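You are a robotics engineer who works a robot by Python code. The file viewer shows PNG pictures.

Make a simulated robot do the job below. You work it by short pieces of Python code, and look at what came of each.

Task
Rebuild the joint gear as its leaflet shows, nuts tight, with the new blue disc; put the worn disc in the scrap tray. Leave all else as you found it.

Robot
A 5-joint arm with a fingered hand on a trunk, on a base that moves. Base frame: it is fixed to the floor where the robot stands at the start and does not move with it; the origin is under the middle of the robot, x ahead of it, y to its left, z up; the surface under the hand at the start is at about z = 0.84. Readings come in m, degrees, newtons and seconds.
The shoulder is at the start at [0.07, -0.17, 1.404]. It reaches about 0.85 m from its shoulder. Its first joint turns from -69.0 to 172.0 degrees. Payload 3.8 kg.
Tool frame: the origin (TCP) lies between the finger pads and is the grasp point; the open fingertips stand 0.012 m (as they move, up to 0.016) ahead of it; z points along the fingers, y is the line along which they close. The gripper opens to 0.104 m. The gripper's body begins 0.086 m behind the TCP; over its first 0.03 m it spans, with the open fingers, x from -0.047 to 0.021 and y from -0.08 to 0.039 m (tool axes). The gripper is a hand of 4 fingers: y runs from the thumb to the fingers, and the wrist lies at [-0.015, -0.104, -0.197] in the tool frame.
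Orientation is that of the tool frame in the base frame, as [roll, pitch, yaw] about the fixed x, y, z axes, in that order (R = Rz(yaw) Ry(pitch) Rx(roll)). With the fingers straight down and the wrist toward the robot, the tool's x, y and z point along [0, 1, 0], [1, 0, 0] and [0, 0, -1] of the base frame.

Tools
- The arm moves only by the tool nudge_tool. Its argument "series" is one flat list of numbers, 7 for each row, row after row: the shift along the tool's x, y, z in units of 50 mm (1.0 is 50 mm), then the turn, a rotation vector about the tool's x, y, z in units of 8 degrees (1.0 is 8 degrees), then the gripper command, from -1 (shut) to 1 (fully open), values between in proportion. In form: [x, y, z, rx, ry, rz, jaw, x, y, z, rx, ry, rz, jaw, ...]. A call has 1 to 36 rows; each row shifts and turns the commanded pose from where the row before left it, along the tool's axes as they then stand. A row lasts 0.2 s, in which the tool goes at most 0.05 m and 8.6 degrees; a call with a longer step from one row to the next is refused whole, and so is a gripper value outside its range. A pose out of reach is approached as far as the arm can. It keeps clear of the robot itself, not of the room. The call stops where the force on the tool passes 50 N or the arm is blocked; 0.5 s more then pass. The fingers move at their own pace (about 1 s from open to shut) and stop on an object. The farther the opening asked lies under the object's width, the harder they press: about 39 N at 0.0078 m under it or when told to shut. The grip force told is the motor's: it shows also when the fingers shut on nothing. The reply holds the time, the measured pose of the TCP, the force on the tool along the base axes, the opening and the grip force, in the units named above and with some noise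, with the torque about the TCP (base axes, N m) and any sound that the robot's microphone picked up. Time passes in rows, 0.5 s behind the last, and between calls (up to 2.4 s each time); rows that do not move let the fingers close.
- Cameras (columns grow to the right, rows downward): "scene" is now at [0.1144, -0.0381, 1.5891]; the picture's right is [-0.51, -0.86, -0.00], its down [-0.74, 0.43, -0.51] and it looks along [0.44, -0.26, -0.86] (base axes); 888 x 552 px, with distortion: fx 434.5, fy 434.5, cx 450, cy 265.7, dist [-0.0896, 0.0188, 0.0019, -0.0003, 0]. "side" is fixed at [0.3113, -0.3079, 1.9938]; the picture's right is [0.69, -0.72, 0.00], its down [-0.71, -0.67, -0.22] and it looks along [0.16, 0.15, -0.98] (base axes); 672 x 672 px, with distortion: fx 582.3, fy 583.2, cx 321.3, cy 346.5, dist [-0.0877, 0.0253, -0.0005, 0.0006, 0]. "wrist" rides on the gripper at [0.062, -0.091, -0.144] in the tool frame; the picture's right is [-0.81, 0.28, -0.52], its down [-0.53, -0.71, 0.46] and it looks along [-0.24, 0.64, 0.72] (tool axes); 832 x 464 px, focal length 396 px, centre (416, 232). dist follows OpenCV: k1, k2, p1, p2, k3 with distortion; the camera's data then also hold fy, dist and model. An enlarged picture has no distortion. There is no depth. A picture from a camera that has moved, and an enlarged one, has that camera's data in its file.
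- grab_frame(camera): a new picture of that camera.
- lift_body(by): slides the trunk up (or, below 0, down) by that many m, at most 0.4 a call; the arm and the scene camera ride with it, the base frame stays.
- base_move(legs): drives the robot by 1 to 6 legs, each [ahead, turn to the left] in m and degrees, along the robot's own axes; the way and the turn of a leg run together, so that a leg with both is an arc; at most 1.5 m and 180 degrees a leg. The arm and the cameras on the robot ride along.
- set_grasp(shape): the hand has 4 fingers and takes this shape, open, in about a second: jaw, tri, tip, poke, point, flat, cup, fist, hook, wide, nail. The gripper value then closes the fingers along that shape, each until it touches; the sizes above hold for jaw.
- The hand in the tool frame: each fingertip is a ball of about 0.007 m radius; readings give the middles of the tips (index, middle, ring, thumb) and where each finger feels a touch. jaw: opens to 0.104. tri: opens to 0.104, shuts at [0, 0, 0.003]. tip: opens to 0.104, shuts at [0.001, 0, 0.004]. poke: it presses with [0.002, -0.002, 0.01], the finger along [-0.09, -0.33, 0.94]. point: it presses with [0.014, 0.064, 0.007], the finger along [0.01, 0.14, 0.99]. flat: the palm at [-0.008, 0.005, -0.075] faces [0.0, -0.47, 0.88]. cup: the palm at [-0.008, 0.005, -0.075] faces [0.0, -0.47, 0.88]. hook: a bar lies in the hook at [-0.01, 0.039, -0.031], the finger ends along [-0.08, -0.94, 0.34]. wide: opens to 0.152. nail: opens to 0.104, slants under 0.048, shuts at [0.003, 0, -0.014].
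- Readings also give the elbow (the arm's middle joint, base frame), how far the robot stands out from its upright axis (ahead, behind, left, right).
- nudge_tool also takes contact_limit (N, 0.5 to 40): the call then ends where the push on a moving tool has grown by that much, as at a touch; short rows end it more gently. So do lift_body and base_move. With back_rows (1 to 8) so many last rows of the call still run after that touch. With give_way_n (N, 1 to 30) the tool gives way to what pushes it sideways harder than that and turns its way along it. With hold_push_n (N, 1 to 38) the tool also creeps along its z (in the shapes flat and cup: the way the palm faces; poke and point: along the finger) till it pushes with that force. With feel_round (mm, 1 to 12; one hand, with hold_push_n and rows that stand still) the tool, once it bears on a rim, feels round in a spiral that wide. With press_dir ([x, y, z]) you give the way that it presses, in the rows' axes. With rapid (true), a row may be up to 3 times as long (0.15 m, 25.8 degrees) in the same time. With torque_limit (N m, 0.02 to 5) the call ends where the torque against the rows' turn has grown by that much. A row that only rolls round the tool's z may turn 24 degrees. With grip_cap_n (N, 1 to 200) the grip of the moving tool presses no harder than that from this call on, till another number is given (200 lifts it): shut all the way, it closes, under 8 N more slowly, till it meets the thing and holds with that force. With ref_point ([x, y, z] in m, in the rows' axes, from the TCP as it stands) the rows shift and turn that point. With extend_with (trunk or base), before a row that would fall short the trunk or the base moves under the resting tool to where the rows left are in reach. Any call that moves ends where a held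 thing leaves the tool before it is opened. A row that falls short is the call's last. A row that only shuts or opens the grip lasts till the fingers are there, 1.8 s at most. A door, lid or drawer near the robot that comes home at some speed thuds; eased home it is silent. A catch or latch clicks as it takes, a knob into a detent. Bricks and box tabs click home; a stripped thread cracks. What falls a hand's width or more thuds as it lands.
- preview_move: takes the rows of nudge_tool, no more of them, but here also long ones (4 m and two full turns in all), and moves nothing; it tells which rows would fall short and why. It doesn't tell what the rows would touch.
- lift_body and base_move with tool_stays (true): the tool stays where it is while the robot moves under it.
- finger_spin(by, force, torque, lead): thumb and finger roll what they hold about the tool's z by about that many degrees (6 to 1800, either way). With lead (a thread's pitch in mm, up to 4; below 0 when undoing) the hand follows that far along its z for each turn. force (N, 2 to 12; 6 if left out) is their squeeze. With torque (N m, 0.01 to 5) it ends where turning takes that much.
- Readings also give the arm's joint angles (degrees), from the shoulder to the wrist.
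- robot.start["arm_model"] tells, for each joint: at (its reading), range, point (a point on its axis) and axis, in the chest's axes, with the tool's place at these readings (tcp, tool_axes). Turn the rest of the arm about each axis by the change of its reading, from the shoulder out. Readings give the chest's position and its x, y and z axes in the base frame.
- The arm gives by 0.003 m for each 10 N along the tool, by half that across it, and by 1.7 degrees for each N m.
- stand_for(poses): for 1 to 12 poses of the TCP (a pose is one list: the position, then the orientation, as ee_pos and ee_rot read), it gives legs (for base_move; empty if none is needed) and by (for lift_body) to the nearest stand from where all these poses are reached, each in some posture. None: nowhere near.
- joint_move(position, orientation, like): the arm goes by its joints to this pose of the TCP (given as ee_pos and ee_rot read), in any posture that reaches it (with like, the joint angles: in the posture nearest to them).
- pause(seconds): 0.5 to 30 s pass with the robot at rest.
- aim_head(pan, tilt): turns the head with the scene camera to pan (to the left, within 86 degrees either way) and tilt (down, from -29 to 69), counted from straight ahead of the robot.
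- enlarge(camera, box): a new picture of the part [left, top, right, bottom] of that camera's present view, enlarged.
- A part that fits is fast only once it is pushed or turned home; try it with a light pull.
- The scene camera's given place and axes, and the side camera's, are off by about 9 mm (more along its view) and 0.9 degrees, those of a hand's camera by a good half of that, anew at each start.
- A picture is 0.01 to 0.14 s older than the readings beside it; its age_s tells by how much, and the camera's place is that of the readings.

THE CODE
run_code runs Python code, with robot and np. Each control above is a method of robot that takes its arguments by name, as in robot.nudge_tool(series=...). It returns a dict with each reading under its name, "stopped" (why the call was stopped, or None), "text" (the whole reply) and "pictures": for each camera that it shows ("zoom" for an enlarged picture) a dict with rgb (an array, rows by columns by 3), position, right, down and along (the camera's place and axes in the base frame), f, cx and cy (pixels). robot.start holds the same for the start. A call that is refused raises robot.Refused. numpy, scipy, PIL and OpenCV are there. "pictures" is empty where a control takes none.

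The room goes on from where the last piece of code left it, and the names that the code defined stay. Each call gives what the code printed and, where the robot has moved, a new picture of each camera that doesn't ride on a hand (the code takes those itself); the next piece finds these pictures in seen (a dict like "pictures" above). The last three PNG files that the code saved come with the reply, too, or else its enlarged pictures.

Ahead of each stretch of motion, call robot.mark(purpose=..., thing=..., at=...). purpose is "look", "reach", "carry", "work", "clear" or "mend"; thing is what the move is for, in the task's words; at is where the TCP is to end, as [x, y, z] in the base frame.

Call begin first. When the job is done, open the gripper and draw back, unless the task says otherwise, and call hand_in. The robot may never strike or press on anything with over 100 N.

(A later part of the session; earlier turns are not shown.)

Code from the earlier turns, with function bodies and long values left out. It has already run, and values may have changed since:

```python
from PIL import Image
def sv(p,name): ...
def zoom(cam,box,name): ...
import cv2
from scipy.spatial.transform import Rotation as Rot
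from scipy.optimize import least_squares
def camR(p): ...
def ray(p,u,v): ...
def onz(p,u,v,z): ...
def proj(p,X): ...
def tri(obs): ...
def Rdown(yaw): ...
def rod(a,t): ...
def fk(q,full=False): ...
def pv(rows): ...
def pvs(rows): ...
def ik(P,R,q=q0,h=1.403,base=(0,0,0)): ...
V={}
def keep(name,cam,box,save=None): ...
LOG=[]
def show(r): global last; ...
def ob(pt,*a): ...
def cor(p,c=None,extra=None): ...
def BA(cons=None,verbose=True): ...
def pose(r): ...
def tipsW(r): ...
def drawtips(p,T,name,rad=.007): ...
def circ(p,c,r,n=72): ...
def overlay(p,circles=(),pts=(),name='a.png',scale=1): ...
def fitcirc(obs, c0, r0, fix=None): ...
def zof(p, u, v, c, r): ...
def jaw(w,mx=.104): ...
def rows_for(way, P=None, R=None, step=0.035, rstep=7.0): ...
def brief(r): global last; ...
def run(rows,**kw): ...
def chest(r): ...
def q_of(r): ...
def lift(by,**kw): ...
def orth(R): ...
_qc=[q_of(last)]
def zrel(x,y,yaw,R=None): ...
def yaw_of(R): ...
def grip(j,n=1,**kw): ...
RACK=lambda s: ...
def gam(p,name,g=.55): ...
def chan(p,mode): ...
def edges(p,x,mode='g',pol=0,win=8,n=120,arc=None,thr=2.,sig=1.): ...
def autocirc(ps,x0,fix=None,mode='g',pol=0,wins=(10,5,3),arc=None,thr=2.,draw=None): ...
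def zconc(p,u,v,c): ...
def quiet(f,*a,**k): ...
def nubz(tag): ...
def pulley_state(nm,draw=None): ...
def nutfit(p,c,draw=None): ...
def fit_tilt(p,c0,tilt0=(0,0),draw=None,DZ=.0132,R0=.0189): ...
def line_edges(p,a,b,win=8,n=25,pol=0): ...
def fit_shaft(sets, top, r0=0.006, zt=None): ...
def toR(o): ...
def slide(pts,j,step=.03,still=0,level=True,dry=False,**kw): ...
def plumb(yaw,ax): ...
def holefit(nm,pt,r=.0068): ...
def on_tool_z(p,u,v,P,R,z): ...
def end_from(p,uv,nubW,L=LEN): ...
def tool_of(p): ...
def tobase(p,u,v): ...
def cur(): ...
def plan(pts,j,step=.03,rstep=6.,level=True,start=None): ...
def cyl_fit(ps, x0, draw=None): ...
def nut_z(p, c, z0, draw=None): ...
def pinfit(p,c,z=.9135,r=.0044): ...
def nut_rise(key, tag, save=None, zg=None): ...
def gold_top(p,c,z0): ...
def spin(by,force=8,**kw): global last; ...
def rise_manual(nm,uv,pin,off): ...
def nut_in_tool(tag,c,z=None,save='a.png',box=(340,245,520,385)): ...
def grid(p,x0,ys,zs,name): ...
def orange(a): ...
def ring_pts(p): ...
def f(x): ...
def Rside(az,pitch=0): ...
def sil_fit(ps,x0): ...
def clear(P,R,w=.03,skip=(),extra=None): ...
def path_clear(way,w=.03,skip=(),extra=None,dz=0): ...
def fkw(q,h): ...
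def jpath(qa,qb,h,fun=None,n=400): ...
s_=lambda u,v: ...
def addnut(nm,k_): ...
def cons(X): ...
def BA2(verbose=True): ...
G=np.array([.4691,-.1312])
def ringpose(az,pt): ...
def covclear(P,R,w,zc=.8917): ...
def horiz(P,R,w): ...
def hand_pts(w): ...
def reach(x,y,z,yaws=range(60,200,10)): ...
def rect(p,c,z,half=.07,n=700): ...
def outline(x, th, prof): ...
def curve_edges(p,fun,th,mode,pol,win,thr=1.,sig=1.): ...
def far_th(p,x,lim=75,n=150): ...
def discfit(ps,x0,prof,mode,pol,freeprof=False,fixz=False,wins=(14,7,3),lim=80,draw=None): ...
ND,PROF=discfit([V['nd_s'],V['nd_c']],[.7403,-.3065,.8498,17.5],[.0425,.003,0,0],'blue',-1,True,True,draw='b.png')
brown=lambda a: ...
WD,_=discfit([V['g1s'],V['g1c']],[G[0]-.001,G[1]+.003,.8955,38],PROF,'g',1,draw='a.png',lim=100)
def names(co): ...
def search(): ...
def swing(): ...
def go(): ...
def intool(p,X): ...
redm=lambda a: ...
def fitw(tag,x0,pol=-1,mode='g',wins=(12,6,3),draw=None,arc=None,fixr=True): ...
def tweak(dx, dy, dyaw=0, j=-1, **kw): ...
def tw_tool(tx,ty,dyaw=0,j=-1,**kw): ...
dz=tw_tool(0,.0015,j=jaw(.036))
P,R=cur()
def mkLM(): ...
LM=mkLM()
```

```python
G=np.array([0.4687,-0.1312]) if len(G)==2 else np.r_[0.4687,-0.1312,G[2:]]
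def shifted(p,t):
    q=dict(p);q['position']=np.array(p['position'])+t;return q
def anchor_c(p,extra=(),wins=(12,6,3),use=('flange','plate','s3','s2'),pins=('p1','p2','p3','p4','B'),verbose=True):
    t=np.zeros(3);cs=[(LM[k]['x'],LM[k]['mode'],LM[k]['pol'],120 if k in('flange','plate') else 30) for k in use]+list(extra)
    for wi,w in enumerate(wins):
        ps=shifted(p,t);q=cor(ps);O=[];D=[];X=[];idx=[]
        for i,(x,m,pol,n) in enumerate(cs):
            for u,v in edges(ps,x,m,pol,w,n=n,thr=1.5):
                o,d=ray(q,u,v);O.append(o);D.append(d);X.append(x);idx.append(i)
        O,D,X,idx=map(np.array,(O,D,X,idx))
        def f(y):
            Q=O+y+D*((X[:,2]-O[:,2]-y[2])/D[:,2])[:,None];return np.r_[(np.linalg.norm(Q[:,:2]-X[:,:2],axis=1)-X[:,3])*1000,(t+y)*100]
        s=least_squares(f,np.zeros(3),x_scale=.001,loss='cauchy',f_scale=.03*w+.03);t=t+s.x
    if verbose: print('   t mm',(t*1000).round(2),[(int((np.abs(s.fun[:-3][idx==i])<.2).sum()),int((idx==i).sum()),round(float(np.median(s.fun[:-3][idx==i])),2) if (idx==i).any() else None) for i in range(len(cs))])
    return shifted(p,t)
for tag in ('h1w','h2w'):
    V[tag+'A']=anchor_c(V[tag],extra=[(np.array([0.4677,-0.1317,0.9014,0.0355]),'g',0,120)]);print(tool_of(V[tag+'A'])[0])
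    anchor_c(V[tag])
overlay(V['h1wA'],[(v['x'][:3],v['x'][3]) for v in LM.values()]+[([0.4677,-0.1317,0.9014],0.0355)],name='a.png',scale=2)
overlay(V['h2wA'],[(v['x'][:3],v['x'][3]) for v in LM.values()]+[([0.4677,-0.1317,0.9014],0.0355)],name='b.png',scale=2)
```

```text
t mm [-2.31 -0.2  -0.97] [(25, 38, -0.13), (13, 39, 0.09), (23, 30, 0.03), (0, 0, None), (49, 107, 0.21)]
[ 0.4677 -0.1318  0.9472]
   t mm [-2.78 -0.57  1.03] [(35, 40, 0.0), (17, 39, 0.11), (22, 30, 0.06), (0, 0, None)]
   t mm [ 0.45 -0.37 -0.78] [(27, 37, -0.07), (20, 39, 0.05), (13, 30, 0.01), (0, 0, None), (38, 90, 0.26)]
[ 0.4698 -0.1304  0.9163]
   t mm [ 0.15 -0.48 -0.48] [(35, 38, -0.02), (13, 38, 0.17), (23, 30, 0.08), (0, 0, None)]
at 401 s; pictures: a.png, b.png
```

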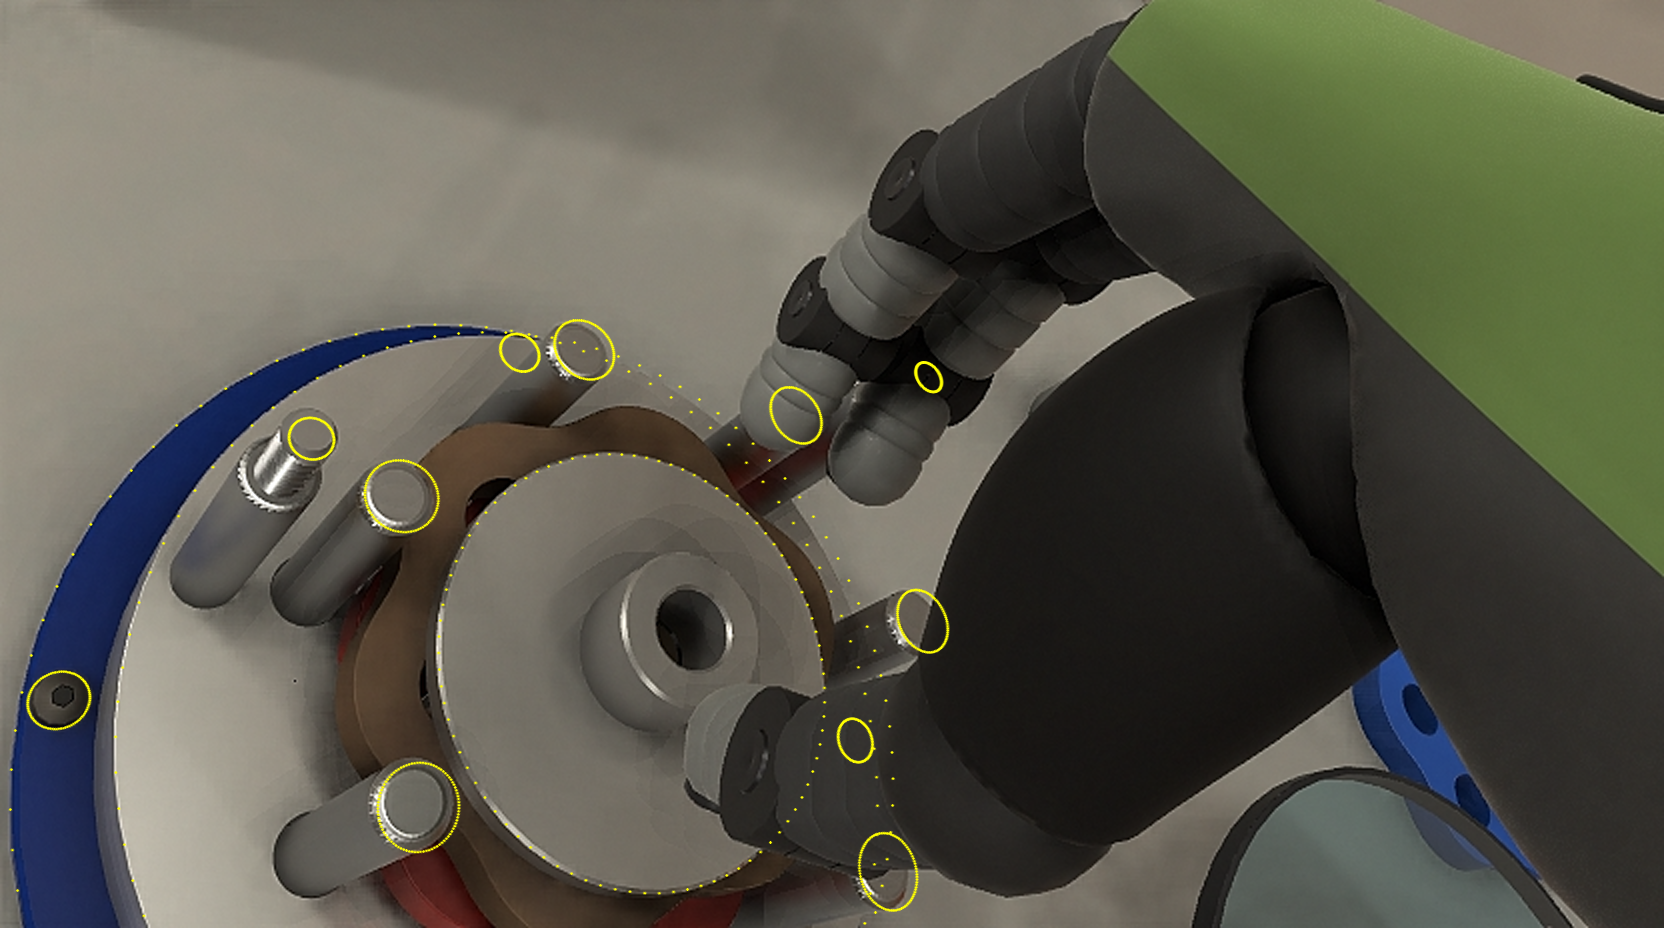

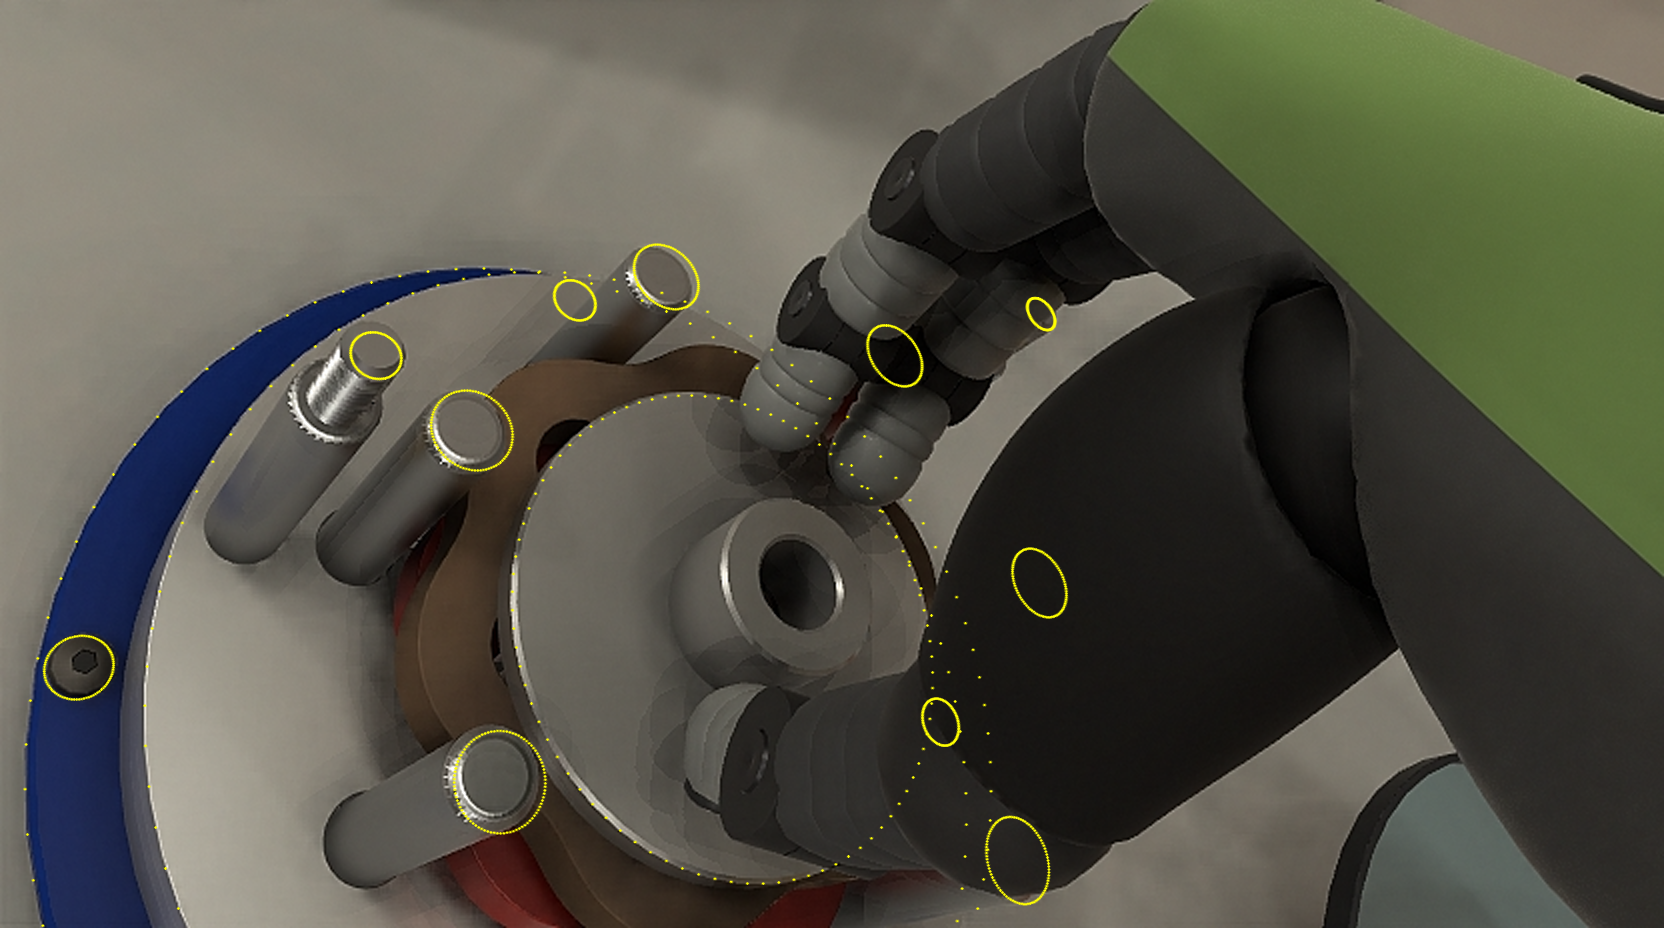

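```python
def rectp(p,c,half,res=.0001):
    n=int(round(2*half/res))+1;g=np.linspace(-half,half,n);X,Y=np.meshgrid(g,g)
    U=proj(cor(p),np.c_[c[0]+X.ravel(),c[1]+Y.ravel(),np.full(n*n,c[2])]).astype(np.float32)
    im=np.asarray(p['rgb']).astype(np.float32)
    if U.min()<0 or U[:,0].max()>im.shape[1]-1 or U[:,1].max()>im.shape[0]-1: return None
    return cv2.remap(np.log(im+10),U[:,0].reshape(n,n),U[:,1].reshape(n,n),cv2.INTER_CUBIC)
def patches():
    L=[('s3',np.r_[LM['s3']['x'][:2],.847],.007),('s2',np.r_[LM['s2']['x'][:2],.847],.007),('B',LM['B']['x'][:3],.0045),('C',LM['C']['x'][:3],.0045),('Bs',np.r_[LM['B']['x'][:2],.9123],.007),('Bb',np.r_[LM['B']['x'][:2],.867],.008)]
    for k in ('p1','p2','p3','p4'): L+=[(k,np.r_[LM[k]['x'][:2],.9125],.0055)]
    L+=[('p3b',np.r_[LM['p3']['x'][:2]+[-.002,0],.867],.007)]
    return L
def anchor(p,ref=None,verbose=True,skip=()):
    if ref is None: ref=V['h2wA'] if tool_of(p)[0][2]<.932 else V['h1wA']
    t=np.zeros(3)
    for srch in (.0045,.0015):
        ps=shifted(p,t);o=np.array(cor(ps)['position']);rows=[];b=[];nm=[]
        for k,c,half in patches():
            if k in skip: continue
            a=rectp(ref,c,half);m=rectp(ps,c,half+srch)
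            if a is None or m is None: continue
            r=cv2.matchTemplate(m,a,cv2.TM_CCOEFF_NORMED);j,i=np.unravel_index(r.argmax(),r.shape)
            if r.max()<.75 or min(i,j)==0 or max(i,j)==r.shape[0]-1: continue
            sub=lambda y0,y1,y2:.5*(y0-y2)/(y0-2*y1+y2)
            s=np.array([i+sub(*r[j,i-1:i+2]),j+sub(*r[j-1:j+2,i])])*.0001-srch;d=c-o
            rows+=[[1,0,-d[0]/d[2]],[0,1,-d[1]/d[2]]];b+=list(-s);nm.append((k,round(float(r.max()),2)))
        M=np.array(rows);b=np.array(b)
        s=least_squares(lambda y:np.r_[(M@y-b)*1000,(t+y)*60],np.zeros(3),x_scale=.001,loss='soft_l1',f_scale=.08);t=t+s.x
    q=shifted(p,t)
    if verbose: print('   anchor t',(t*1000).round(2),'TCP',tool_of(q)[0].round(4),[(k,c,round(float(np.hypot(*s.fun[2*i:2*i+2])),2)) for i,(k,c) in enumerate(nm)])
    return q
anchor(V['h1w'],V['h2wA']);anchor(V['b1w'],V['h2wA']);anchor(V['b1w']);anchor(V['b2w'])
V['h3wA']=anchor(V['h3w'])
fitw('h3wA',[.467,-.1322,.9014,.0355],pol=0);fitw('h3wA',[.467,-.1322,.9014,.0355],pol=0,fixr=False)
fitw('h2wA',[.4677,-.1317,.9014,.0355],pol=0);fitw('h2wA',[.4677,-.1317,.9014,.0355],pol=0,fixr=False);
```

```text
anchor t [-2.34 -0.21 -0.69] TCP [ 0.4676 -0.1319  0.9474] [('B', 0.84, 0.07), ('Bs', 0.84, 0.03), ('Bb', 0.97, 0.07), ('p1', 0.94, 0.14), ('p2', 0.95, 0.05), ('p3', 0.94, 0.01)]
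   anchor t [ 0.54  0.79 -0.65] TCP [ 0.47   -0.1311  0.943 ] [('B', 0.85, 0.06), ('Bs', 0.84, 0.04), ('Bb', 0.98, 0.09), ('p1', 0.94, 0.18), ('p2', 0.94, 0.05), ('p3', 0.94, 0.08)]
   anchor t [ 0.57  0.8  -0.9 ] TCP [ 0.4701 -0.1311  0.9428] [('B', 0.92, 0.03), ('Bs', 0.93, 0.02), ('Bb', 0.98, 0.12), ('p1', 0.96, 0.05), ('p2', 0.97, 0.03), ('p3', 0.97, 0.07)]
   anchor t [ 1.21  0.12 -0.46] TCP [ 0.4699 -0.132   0.9151] [('Bs', 0.89, 0.07), ('Bb', 0.97, 0.05), ('p1', 0.97, 0.09), ('p2', 0.97, 0.02), ('p3', 0.97, 0.1)]
   anchor t [ 0.75 -0.13 -0.99] TCP [ 0.4701 -0.1302  0.9161] [('B', 0.92, 0.05), ('Bs', 0.94, 0.04), ('Bb', 0.99, 0.08), ('p1', 0.97, 0.05), ('p2', 0.95, 0.07), ('p3', 0.94, 0.74)]
   circ [ 0.4659 -0.1316  0.9029  0.0355] inliers 76 / 92
   in tool [ 0.001  -0.0043  0.0132]
   circ [ 0.467  -0.1317  0.9014  0.0358] inliers 75 / 91
   in tool [ 0.0004 -0.0035  0.0147]
   circ [ 0.4669 -0.1314  0.9029  0.0355] inliers 75 / 86
   in tool [ 0.0007 -0.0031  0.0134]
   circ [ 0.468  -0.1316  0.9014  0.0358] inliers 75 / 86
   in tool [-0.     -0.0022  0.0149]
at 401 s; pictures: none, as the robot has not moved
```

```python
robot.mark(purpose='carry',thing='carrier',at=[0.607,-0.183,0.885])
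tweak(.0013,.0002)
keep('h4w','wrist',(250,150,650,430));V['h4wA']=anchor(V['h4w']);fitw('h4wA',[.468,-.1315,.902,.0358],pol=0)
lift(0.012,contact_limit=4)
keep('h5w','wrist',(250,150,650,430));V['h5wA']=anchor(V['h5w']);P,R=tool_of(V['h5wA']);fitw('h5wA',np.r_[P+R@[.0004,-.0035,.0147],.0358],pol=0,draw='a.png')
keep('h5c','scene',(475,230,605,335));gam(V['h5c'],'b.png',.7)
```

```text
tweak dz mm 0.58
clock: 401.9 | ee_pos: [0.4716, -0.1289, 0.9178] | ee_rot: [179.8, 0.0, 122.0] | wrist_force: [0.5, -0.3, 0.4] | moment: [-0.01, -0.01, 0.02] | finger_gap: 0.0159 | grasp_force: 3.3 | fingertips: [[0.0076, 0.0098, 0.0034], [-0.0086, 0.0098, 0.0042], [-0.0259, -0.0056, -0.0591], [0.0003, -0.021, 0.0026]] | touch: [[0.0075, 0.006, 0.0037], [-0.0052, 0.0066, 0.0082], -, [0.0001, -0.0166, 0.0023]] | joint angles: [-52.9, 90.8, 0.0, 126.1, 0.0, -34.8, 89.1] | joints allow a turn about the tool's z of: [0.0, 0.0] | chest position: [0.0006, -0.0001, 1.3336]
   anchor t [ 0.34  0.4  -1.99] TCP [ 0.4711 -0.1298  0.9155] [('B', 0.91, 0.18), ('Bs', 0.93, 0.08), ('Bb', 0.97, 0.04), ('p1', 0.97, 0.18), ('p2', 0.96, 0.05), ('p3', 0.95, 0.68)]
   circ [ 0.468  -0.1312  0.901   0.0358] inliers 76 / 96
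   in tool [ 0.0005 -0.0035  0.0145]
clock: 403.4 | ee_pos: [0.4712, -0.1316, 0.9296] | ee_rot: [179.8, 0.0, 122.0] | wrist_force: [0.2, -0.4, -1.1] | moment: [-0.01, -0.03, -0.02] | finger_gap: 0.0116 | grasp_force: 3.8 | fingertips: [[0.0091, 0.0089, 0.004], [-0.0092, 0.0077, 0.0039], [-0.025, -0.006, -0.0613], [0.0016, -0.0194, 0.003]] | touch: [[0.0079, 0.0069, 0.0049], [-0.0053, 0.0048, 0.0081], -, [-0.0001, -0.0158, 0.0033]] | joint angles: [-52.9, 90.7, 0.0, 126.0, 0.0, -34.8, 89.1] | chest position: [0.0014, -0.0005, 1.3462]
   anchor t [ 1.34 -0.37 -0.31] TCP [ 0.4716 -0.1301  0.9277] [('B', 0.86, 0.08), ('Bs', 0.89, 0.04), ('Bb', 0.98, 0.13), ('p1', 0.96, 0.07), ('p2', 0.96, 0.07), ('p3', 0.94, 0.69)]
   circ [ 0.4664 -0.13    0.9141  0.0358] inliers 43 / 74
   in tool [ 0.0029 -0.0044  0.0136]
at 403 s; pictures: scene, side, a.png, b.png
```

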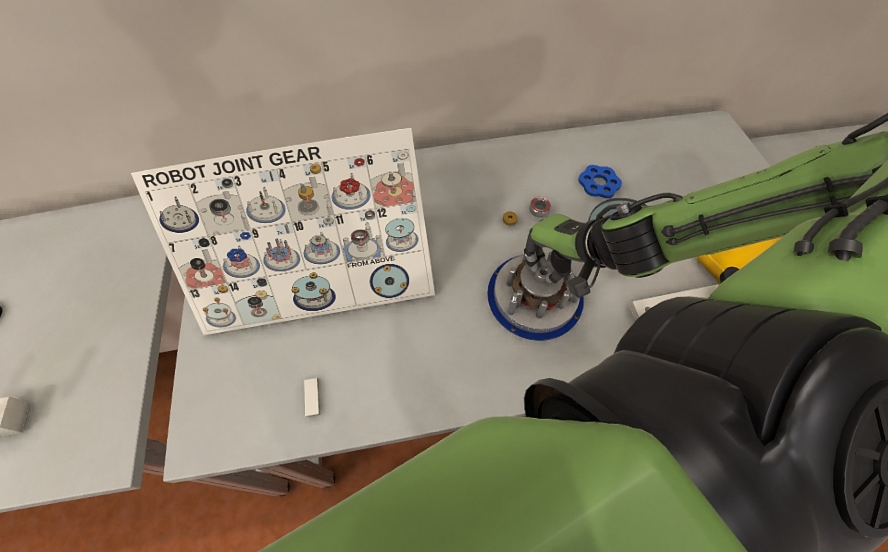

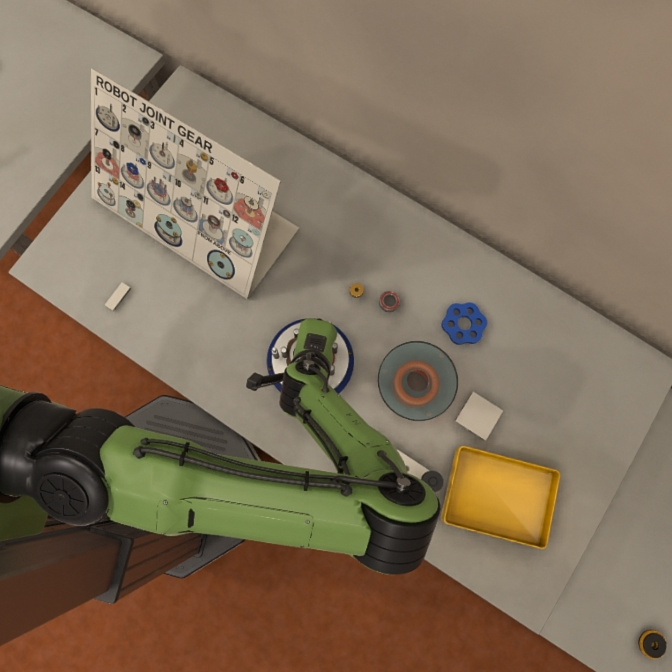

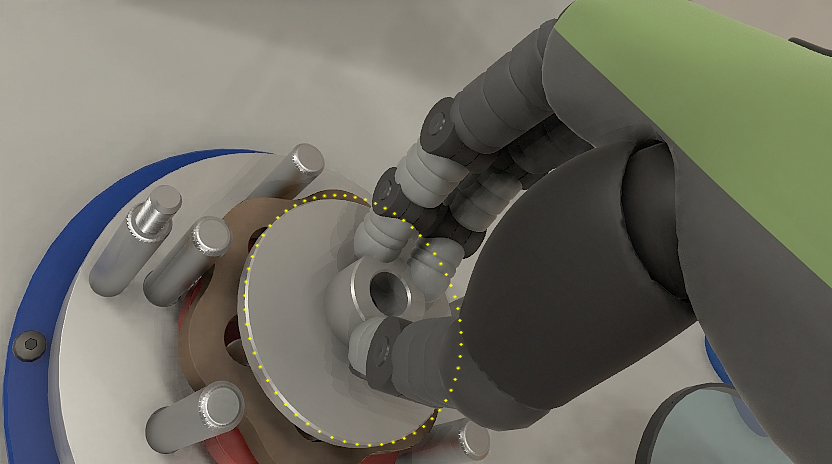

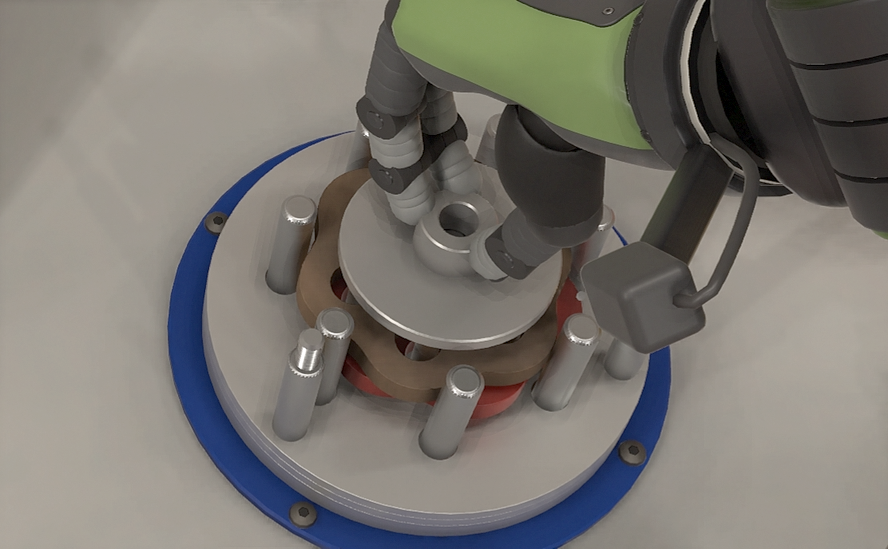

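```python
def frame(c,tx,ty,ph=0):
    return np.array(c),Rot.from_rotvec([tx,ty,0]).as_matrix()@Rot.from_euler('z',ph).as_matrix()
def circfun(c,Rm,dz,r,off=(0,0)):
    return lambda t:c+np.c_[off[0]+r*np.cos(t),off[1]+r*np.sin(t),np.full(len(t),dz)]@Rm.T
def bodyfit(ps,c0,circs,tilt0=(0,0),wins=(10,5,3),draw=None,fixtilt=False,thr=1.5,prior=0.):
    # circs: (dz,r,mode,pol,arc or None); coaxial circles of one body
    x=np.r_[c0,tilt0].astype(float)
    for w in wins:
        c,Rm=frame(x[:3],*x[3:]);O=[];D=[];K=[];idx=[]
        for p in ps:
            q=cor(p)
            for i,(dz,r,m,pol,arc) in enumerate(circs):
                th=np.radians(np.linspace(*(arc or (0,360)),max(30,int(r*3300)),endpoint=False))
                for u,v in curve_edges(p,circfun(c,Rm,dz,r),th,m,pol,w,thr=thr):
                    o,d=ray(q,u,v);O.append(o);D.append(d);K.append((dz,r));idx.append(i)
        O,D,K,idx=map(np.array,(O,D,K,idx))
        def f(y):
            c,Rm=frame(y[:3],*y[3:]);o=(O-c)@Rm;d=D@Rm;Q=o+d*((K[:,0]-o[:,2])/d[:,2])[:,None]
            return np.r_[(np.linalg.norm(Q[:,:2],axis=1)-K[:,1])*1000,(y[3:]-tilt0)*(1e4 if fixtilt else prior)]
        s=least_squares(f,x,x_scale=[.001]*3+[.02]*2,loss='cauchy',f_scale=.03*w+.02);x=s.x
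    e=s.fun[:-2];print('   body',x[:3].round(4),'tilt(x,y) deg',np.degrees(x[3:]).round(2),[(int((np.abs(e[idx==i])<.15).sum()),int((idx==i).sum())) for i in range(len(circs))])
    if draw:
        c,Rm=frame(x[:3],*x[3:]);drawcurves(ps,[circfun(c,Rm,k[0],k[1])(np.linspace(0,2*np.pi,max(30,int(k[1]*2500)))) for k in circs],draw)
    return x
def drawcurves(ps,Xs,name,scale=1.5,g=.7):
    ims=[]
    for p in ps:
        im=cv2.resize((255*(np.asarray(p['rgb'])/255.)**g).astype(np.uint8),None,fx=scale,fy=scale,interpolation=cv2.INTER_CUBIC)
        for X in Xs:
            for u in proj(cor(p),X): cv2.circle(im,tuple(int(round(((a+.5)*scale-.5)*16)) for a in u),14,(255,255,0),-1,cv2.LINE_AA,4)
        ims.append(im)
    W=max(i.shape[1] for i in ims);Image.fromarray(np.vstack([np.pad(i,((0,0),(0,W-i.shape[1]),(0,0))) for i in ims])).save(name)
# hub height and bore from the resting carrier
for tg in ('h1wA','h2wA'):
    autocirc([V[tg],V['g3s']],[.4677,-.1317,.9165,.0065],pol=1,wins=(8,4,2.5))
V['h5cA']=anchor_c(V['h5c'],use=('flange','plate','s0','s2','s3'))
```

```text
circ [ 0.4674 -0.1315  0.9176  0.0064] inliers 164 / 235
   circ [ 0.4674 -0.1315  0.918   0.0064] inliers 165 / 237
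   t mm [-0.12 -0.2   0.06] [(48, 71, 0.08), (12, 69, 0.32), (15, 21, 0.06), (20, 30, 0.01), (17, 30, 0.07)]
at 403 s; pictures: none, as the robot has not moved
```

```python
CAR=[(0,.0358,'g',0,None),(.0164,.0064,'g',1,None)]
bodyfit([V['h2wA']],[.4677,-.1317,.9014],CAR)
bodyfit([V['h4wA']],[.468,-.1312,.9014],CAR)
bodyfit([V['h5wA']],[.4664,-.130,.914],CAR)
xc=bodyfit([V['h5wA'],V['h5cA']],[.4664,-.130,.914],CAR)
c_,Rm_=frame(xc[:3],*xc[3:]);th_=np.linspace(0,2*np.pi,120)
drawcurves([V['h5wA'],V['h5cA']],[circfun(c_,Rm_,k[0],k[1])(th_) for k in CAR]+[outline(WD,th_,PROF)],'a.png')
```

```text
body [ 0.4683 -0.1315  0.9008] tilt(x,y) deg [ 0.07 -0.44] [(65, 88), (26, 30)]
   body [ 0.4681 -0.1312  0.9007] tilt(x,y) deg [-0.12 -0.1 ] [(73, 96), (22, 30)]
   body [ 0.4643 -0.1292  0.9155] tilt(x,y) deg [ 2.39 -3.81] [(55, 81), (14, 18)]
   body [ 0.4651 -0.1301  0.9132] tilt(x,y) deg [-1.97 -2.53] [(100, 168), (4, 23)]
at 403 s; pictures: a.png
```

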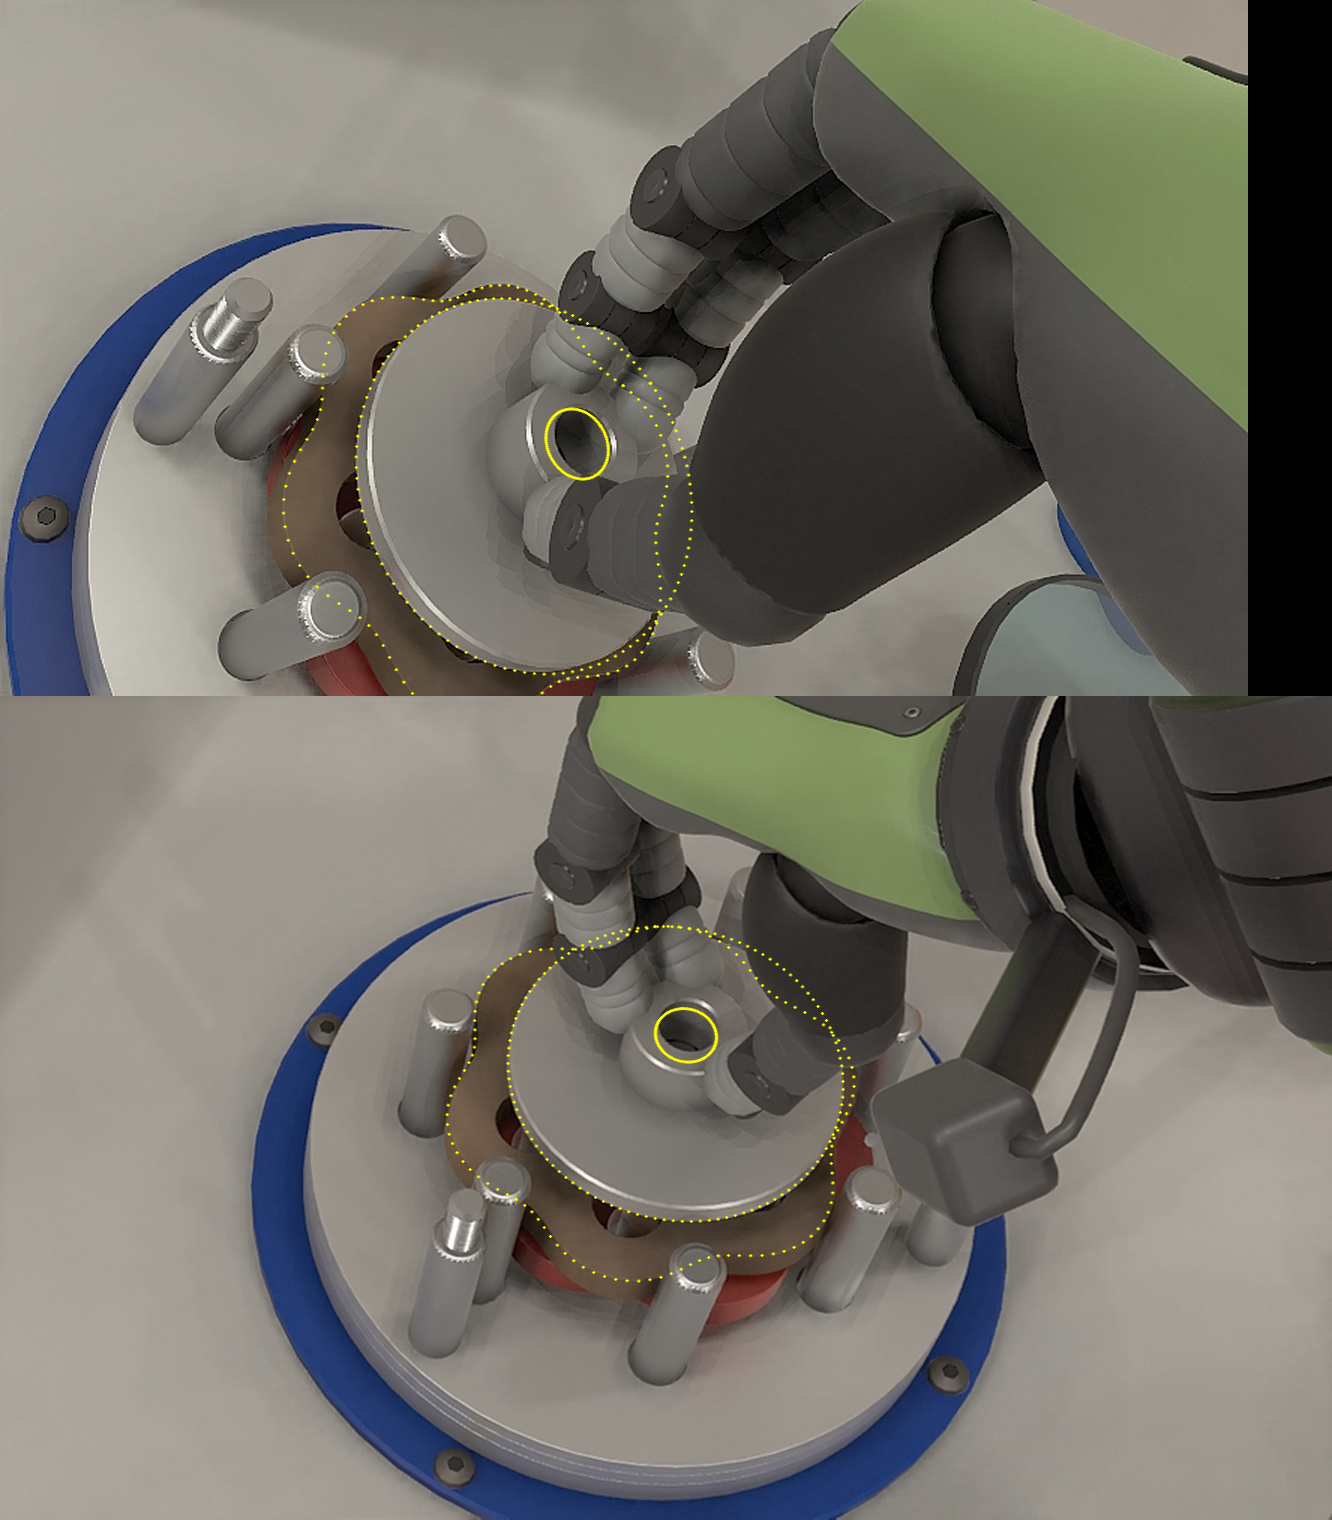

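```python
lift(0.014,contact_limit=3)
keep('h6w','wrist',(250,150,650,430),'a.png')
lift(0.028)
keep('h7w','wrist',(230,170,630,450),'b.png');keep('h7c','scene',(465,225,615,345),'c.png');gam(V['h7w'],'b.png',.7);gam(V['h7c'],'c.png',.7)
```

```text
clock: 404.7 | ee_pos: [0.4708, -0.1291, 0.9443] | ee_rot: [179.9, -0.1, 122.1] | wrist_force: [0.3, 0.1, -1.3] | moment: [0.02, -0.03, -0.03] | finger_gap: 0.0115 | grasp_force: 3.5 | fingertips: [[0.0091, 0.0089, 0.004], [-0.0092, 0.0077, 0.0039], [-0.025, -0.006, -0.0613], [-0.0003, -0.0196, 0.0029]] | touch: [[0.0082, 0.0073, 0.004], [-0.0044, 0.0047, 0.0095], -, [-0.0003, -0.0155, 0.0029]] | joint angles: [-52.9, 90.8, 0.0, 126.1, 0.0, -34.8, 89.2] | chest position: [0.0006, -0.0007, 1.3599]
clock: 405.8 | ee_pos: [0.4706, -0.1307, 0.9724] | ee_rot: [-180.0, 0.0, 121.9] | wrist_force: [0.2, 0.3, -1.2] | moment: [0.0, 0.02, -0.01] | finger_gap: 0.0115 | grasp_force: 3.3 | fingertips: [[0.0091, 0.0089, 0.004], [-0.0092, 0.0077, 0.0039], [-0.025, -0.006, -0.0613], [-0.0003, -0.0196, 0.0029]] | touch: [[0.0082, 0.0071, 0.0037], [-0.0054, 0.0044, 0.01], -, [-0.0004, -0.0166, 0.003]] | joint angles: [-53.0, 90.9, 0.0, 126.0, 0.0, -34.8, 89.2] | chest position: [0.0012, -0.0011, 1.3893]
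at 406 s; pictures: scene, side, a.png, b.png, c.png
```

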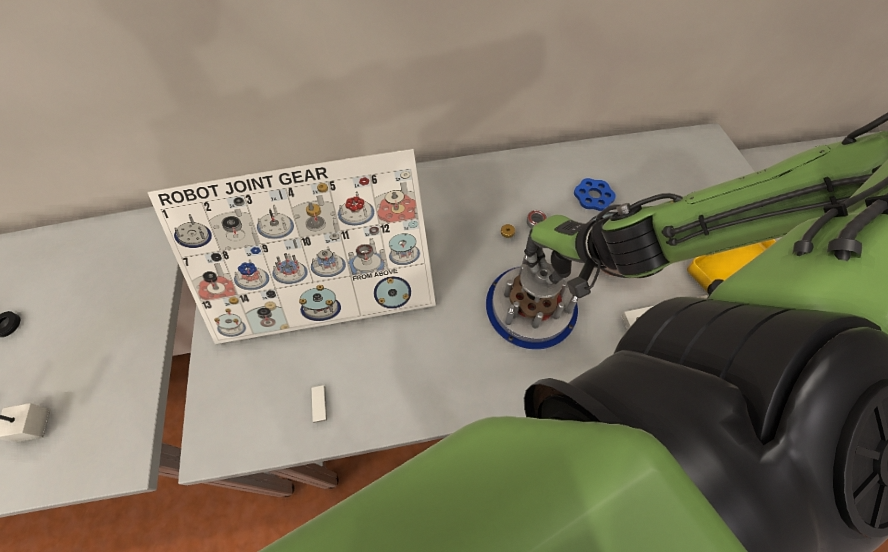

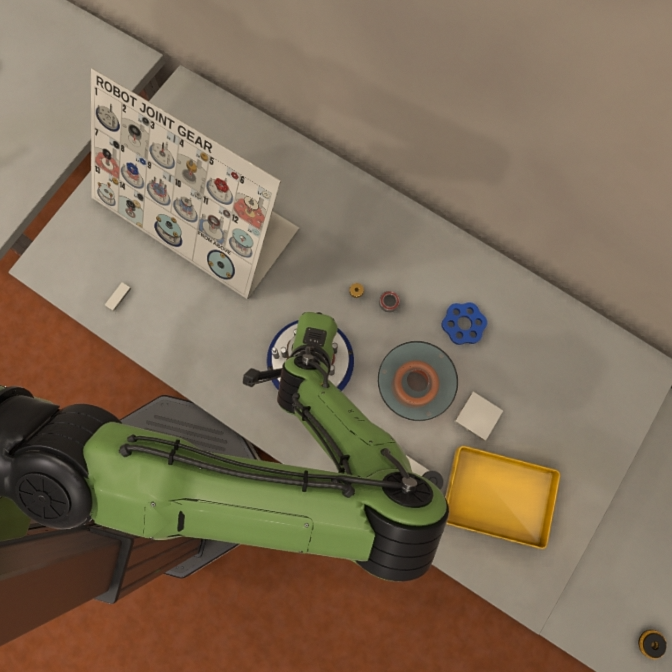

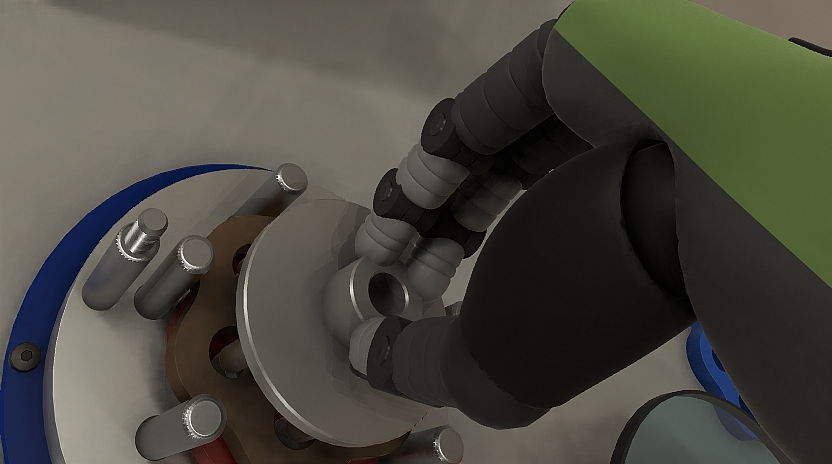

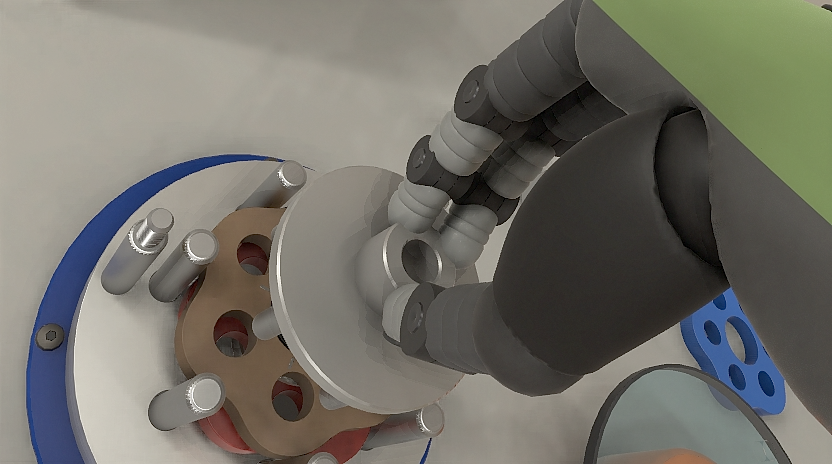

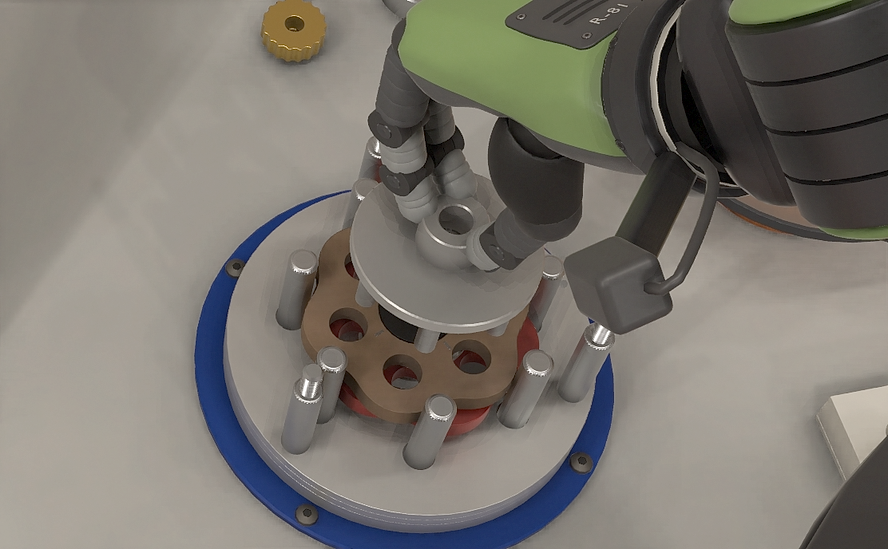

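```python
slide([(0.612,-0.180,122)],-1,step=.03)
P,R=cur();P=(P+pose(last)[0])/2
lift(0.897-P[2])
keep('h8w','wrist',(230,170,630,450));gam(V['h8w'],'a.png',.7)
keep('h8c','scene',(470,130,660,330));gam(V['h8c'],'b.png',.7)
```

```text
clock: 407.1 | ee_pos: [0.5476, -0.1548, 0.9805] | ee_rot: [-180.0, 0.1, 121.9] | wrist_force: [-0.6, -0.2, -0.3] | moment: [0.01, 0.01, -0.02] | finger_gap: 0.0001 | grasp_force: 0.1 | fingertips: [[0.0088, 0.0047, 0.0047], [-0.009, 0.0033, 0.0037], [-0.0249, -0.0072, -0.0544], [-0.0005, -0.011, 0.0028]] | joint angles: [-52.8, 101.1, 0.0, 111.5, 0.0, -20.3, 99.4] | joints allow a turn about the tool's z of: [0.0, -20.0] | chest position: [-0.0003, -0.0006, 1.3883] | stopped in row 5: the held thing left the tool; the commanded pose is now the measured one
   aim [ 0.612  -0.18    1.0005] miss mm [-64.4  25.2 -20. ] deg [-0.08 -0.05 -0.1 ]
clock: 409.6 | ee_pos: [0.5478, -0.1549, 0.8972] | ee_rot: [-179.9, 0.1, 122.1] | wrist_force: [0.2, 0.1, 0.0] | moment: [0.0, 0.0, 0.01] | finger_gap: 0.0001 | grasp_force: 3.5 | fingertips: [[0.0093, 0.0029, 0.0045], [-0.009, 0.0033, 0.0037], [-0.0256, -0.0068, -0.0593], [0.0001, -0.0064, 0.0032]] | joint angles: [-52.8, 101.0, 0.0, 111.6, 0.0, -20.3, 99.4] | chest position: [0.0002, 0.0001, 1.3056]
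at 411 s; pictures: scene, side, a.png, b.png
```

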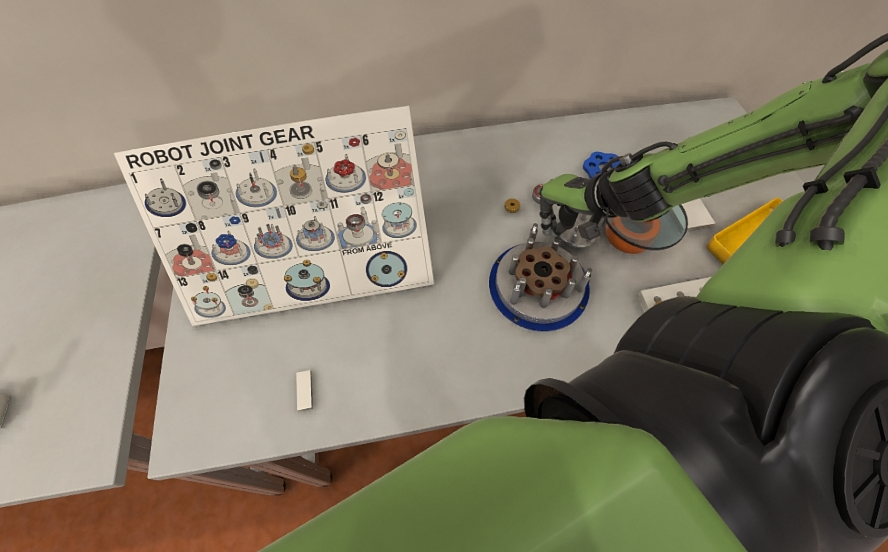

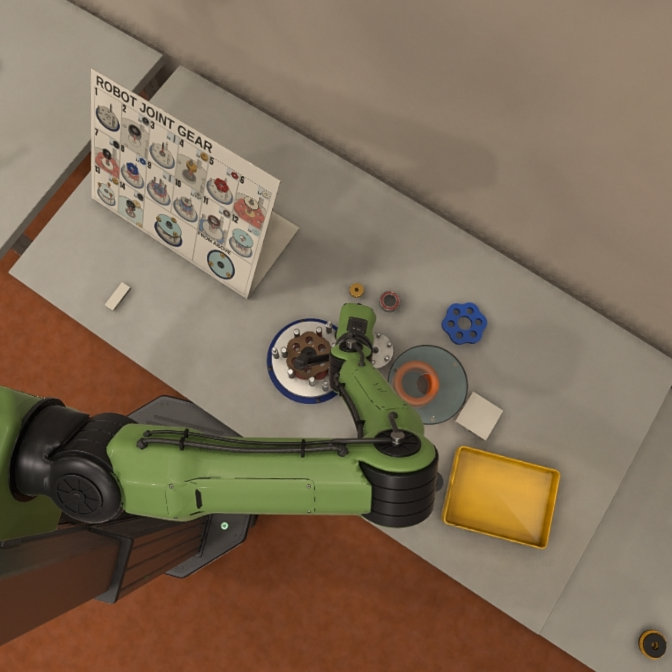

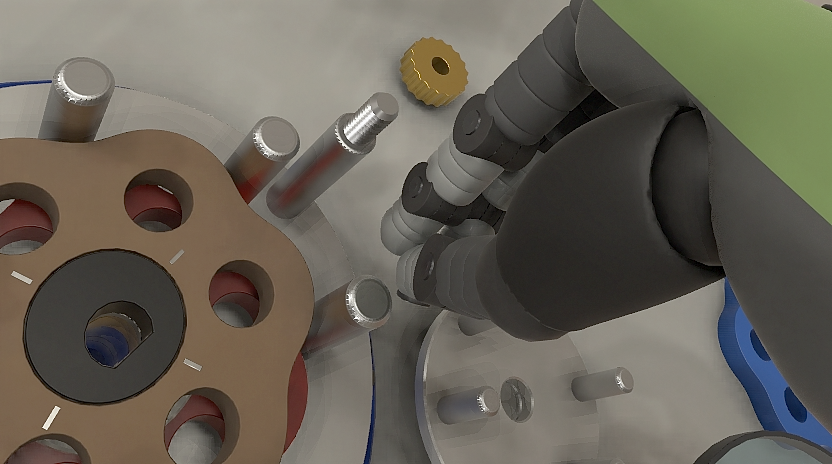

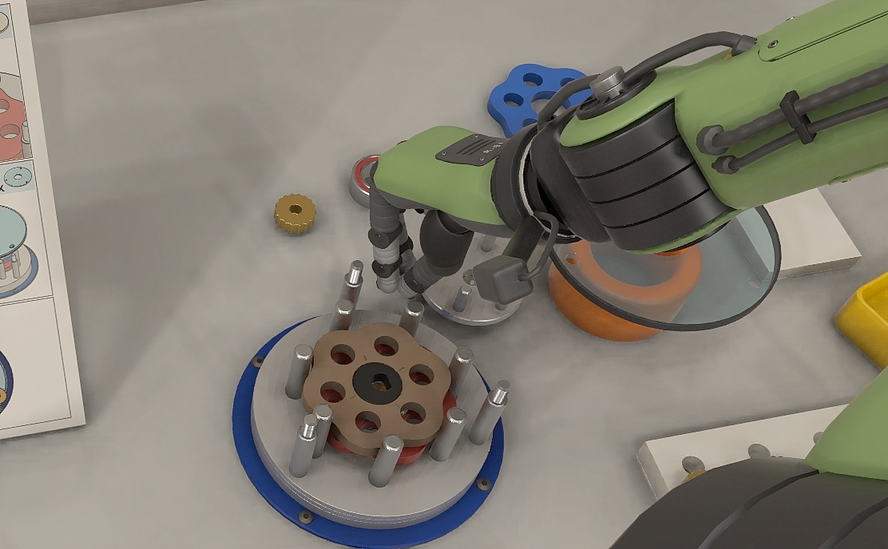

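```python
for l in LOG[-3:]: print([x for x in l['text'].split('\n') if 'sound' in x or 'heard' in x or 'stopped' in x])
keep('m1s','side',(330,290,480,440),'a.png');gam(V['m1s'],'a.png',.75)
pw=robot.grab_frame(camera='wrist')['pictures']['wrist'];pw=dict(pw);pw['cam']='wrist';V['m1w']=pw;gam(pw,'b.png',.7)
keep('m1c','scene',(545,190,700,275));gam(V['m1c'],'c.png',.7)
```

```text
[]
['stopped in row 5: the held thing left the tool; the commanded pose is now the measured one']
[]
at 416 s; pictures: a.png, b.png, c.png
```

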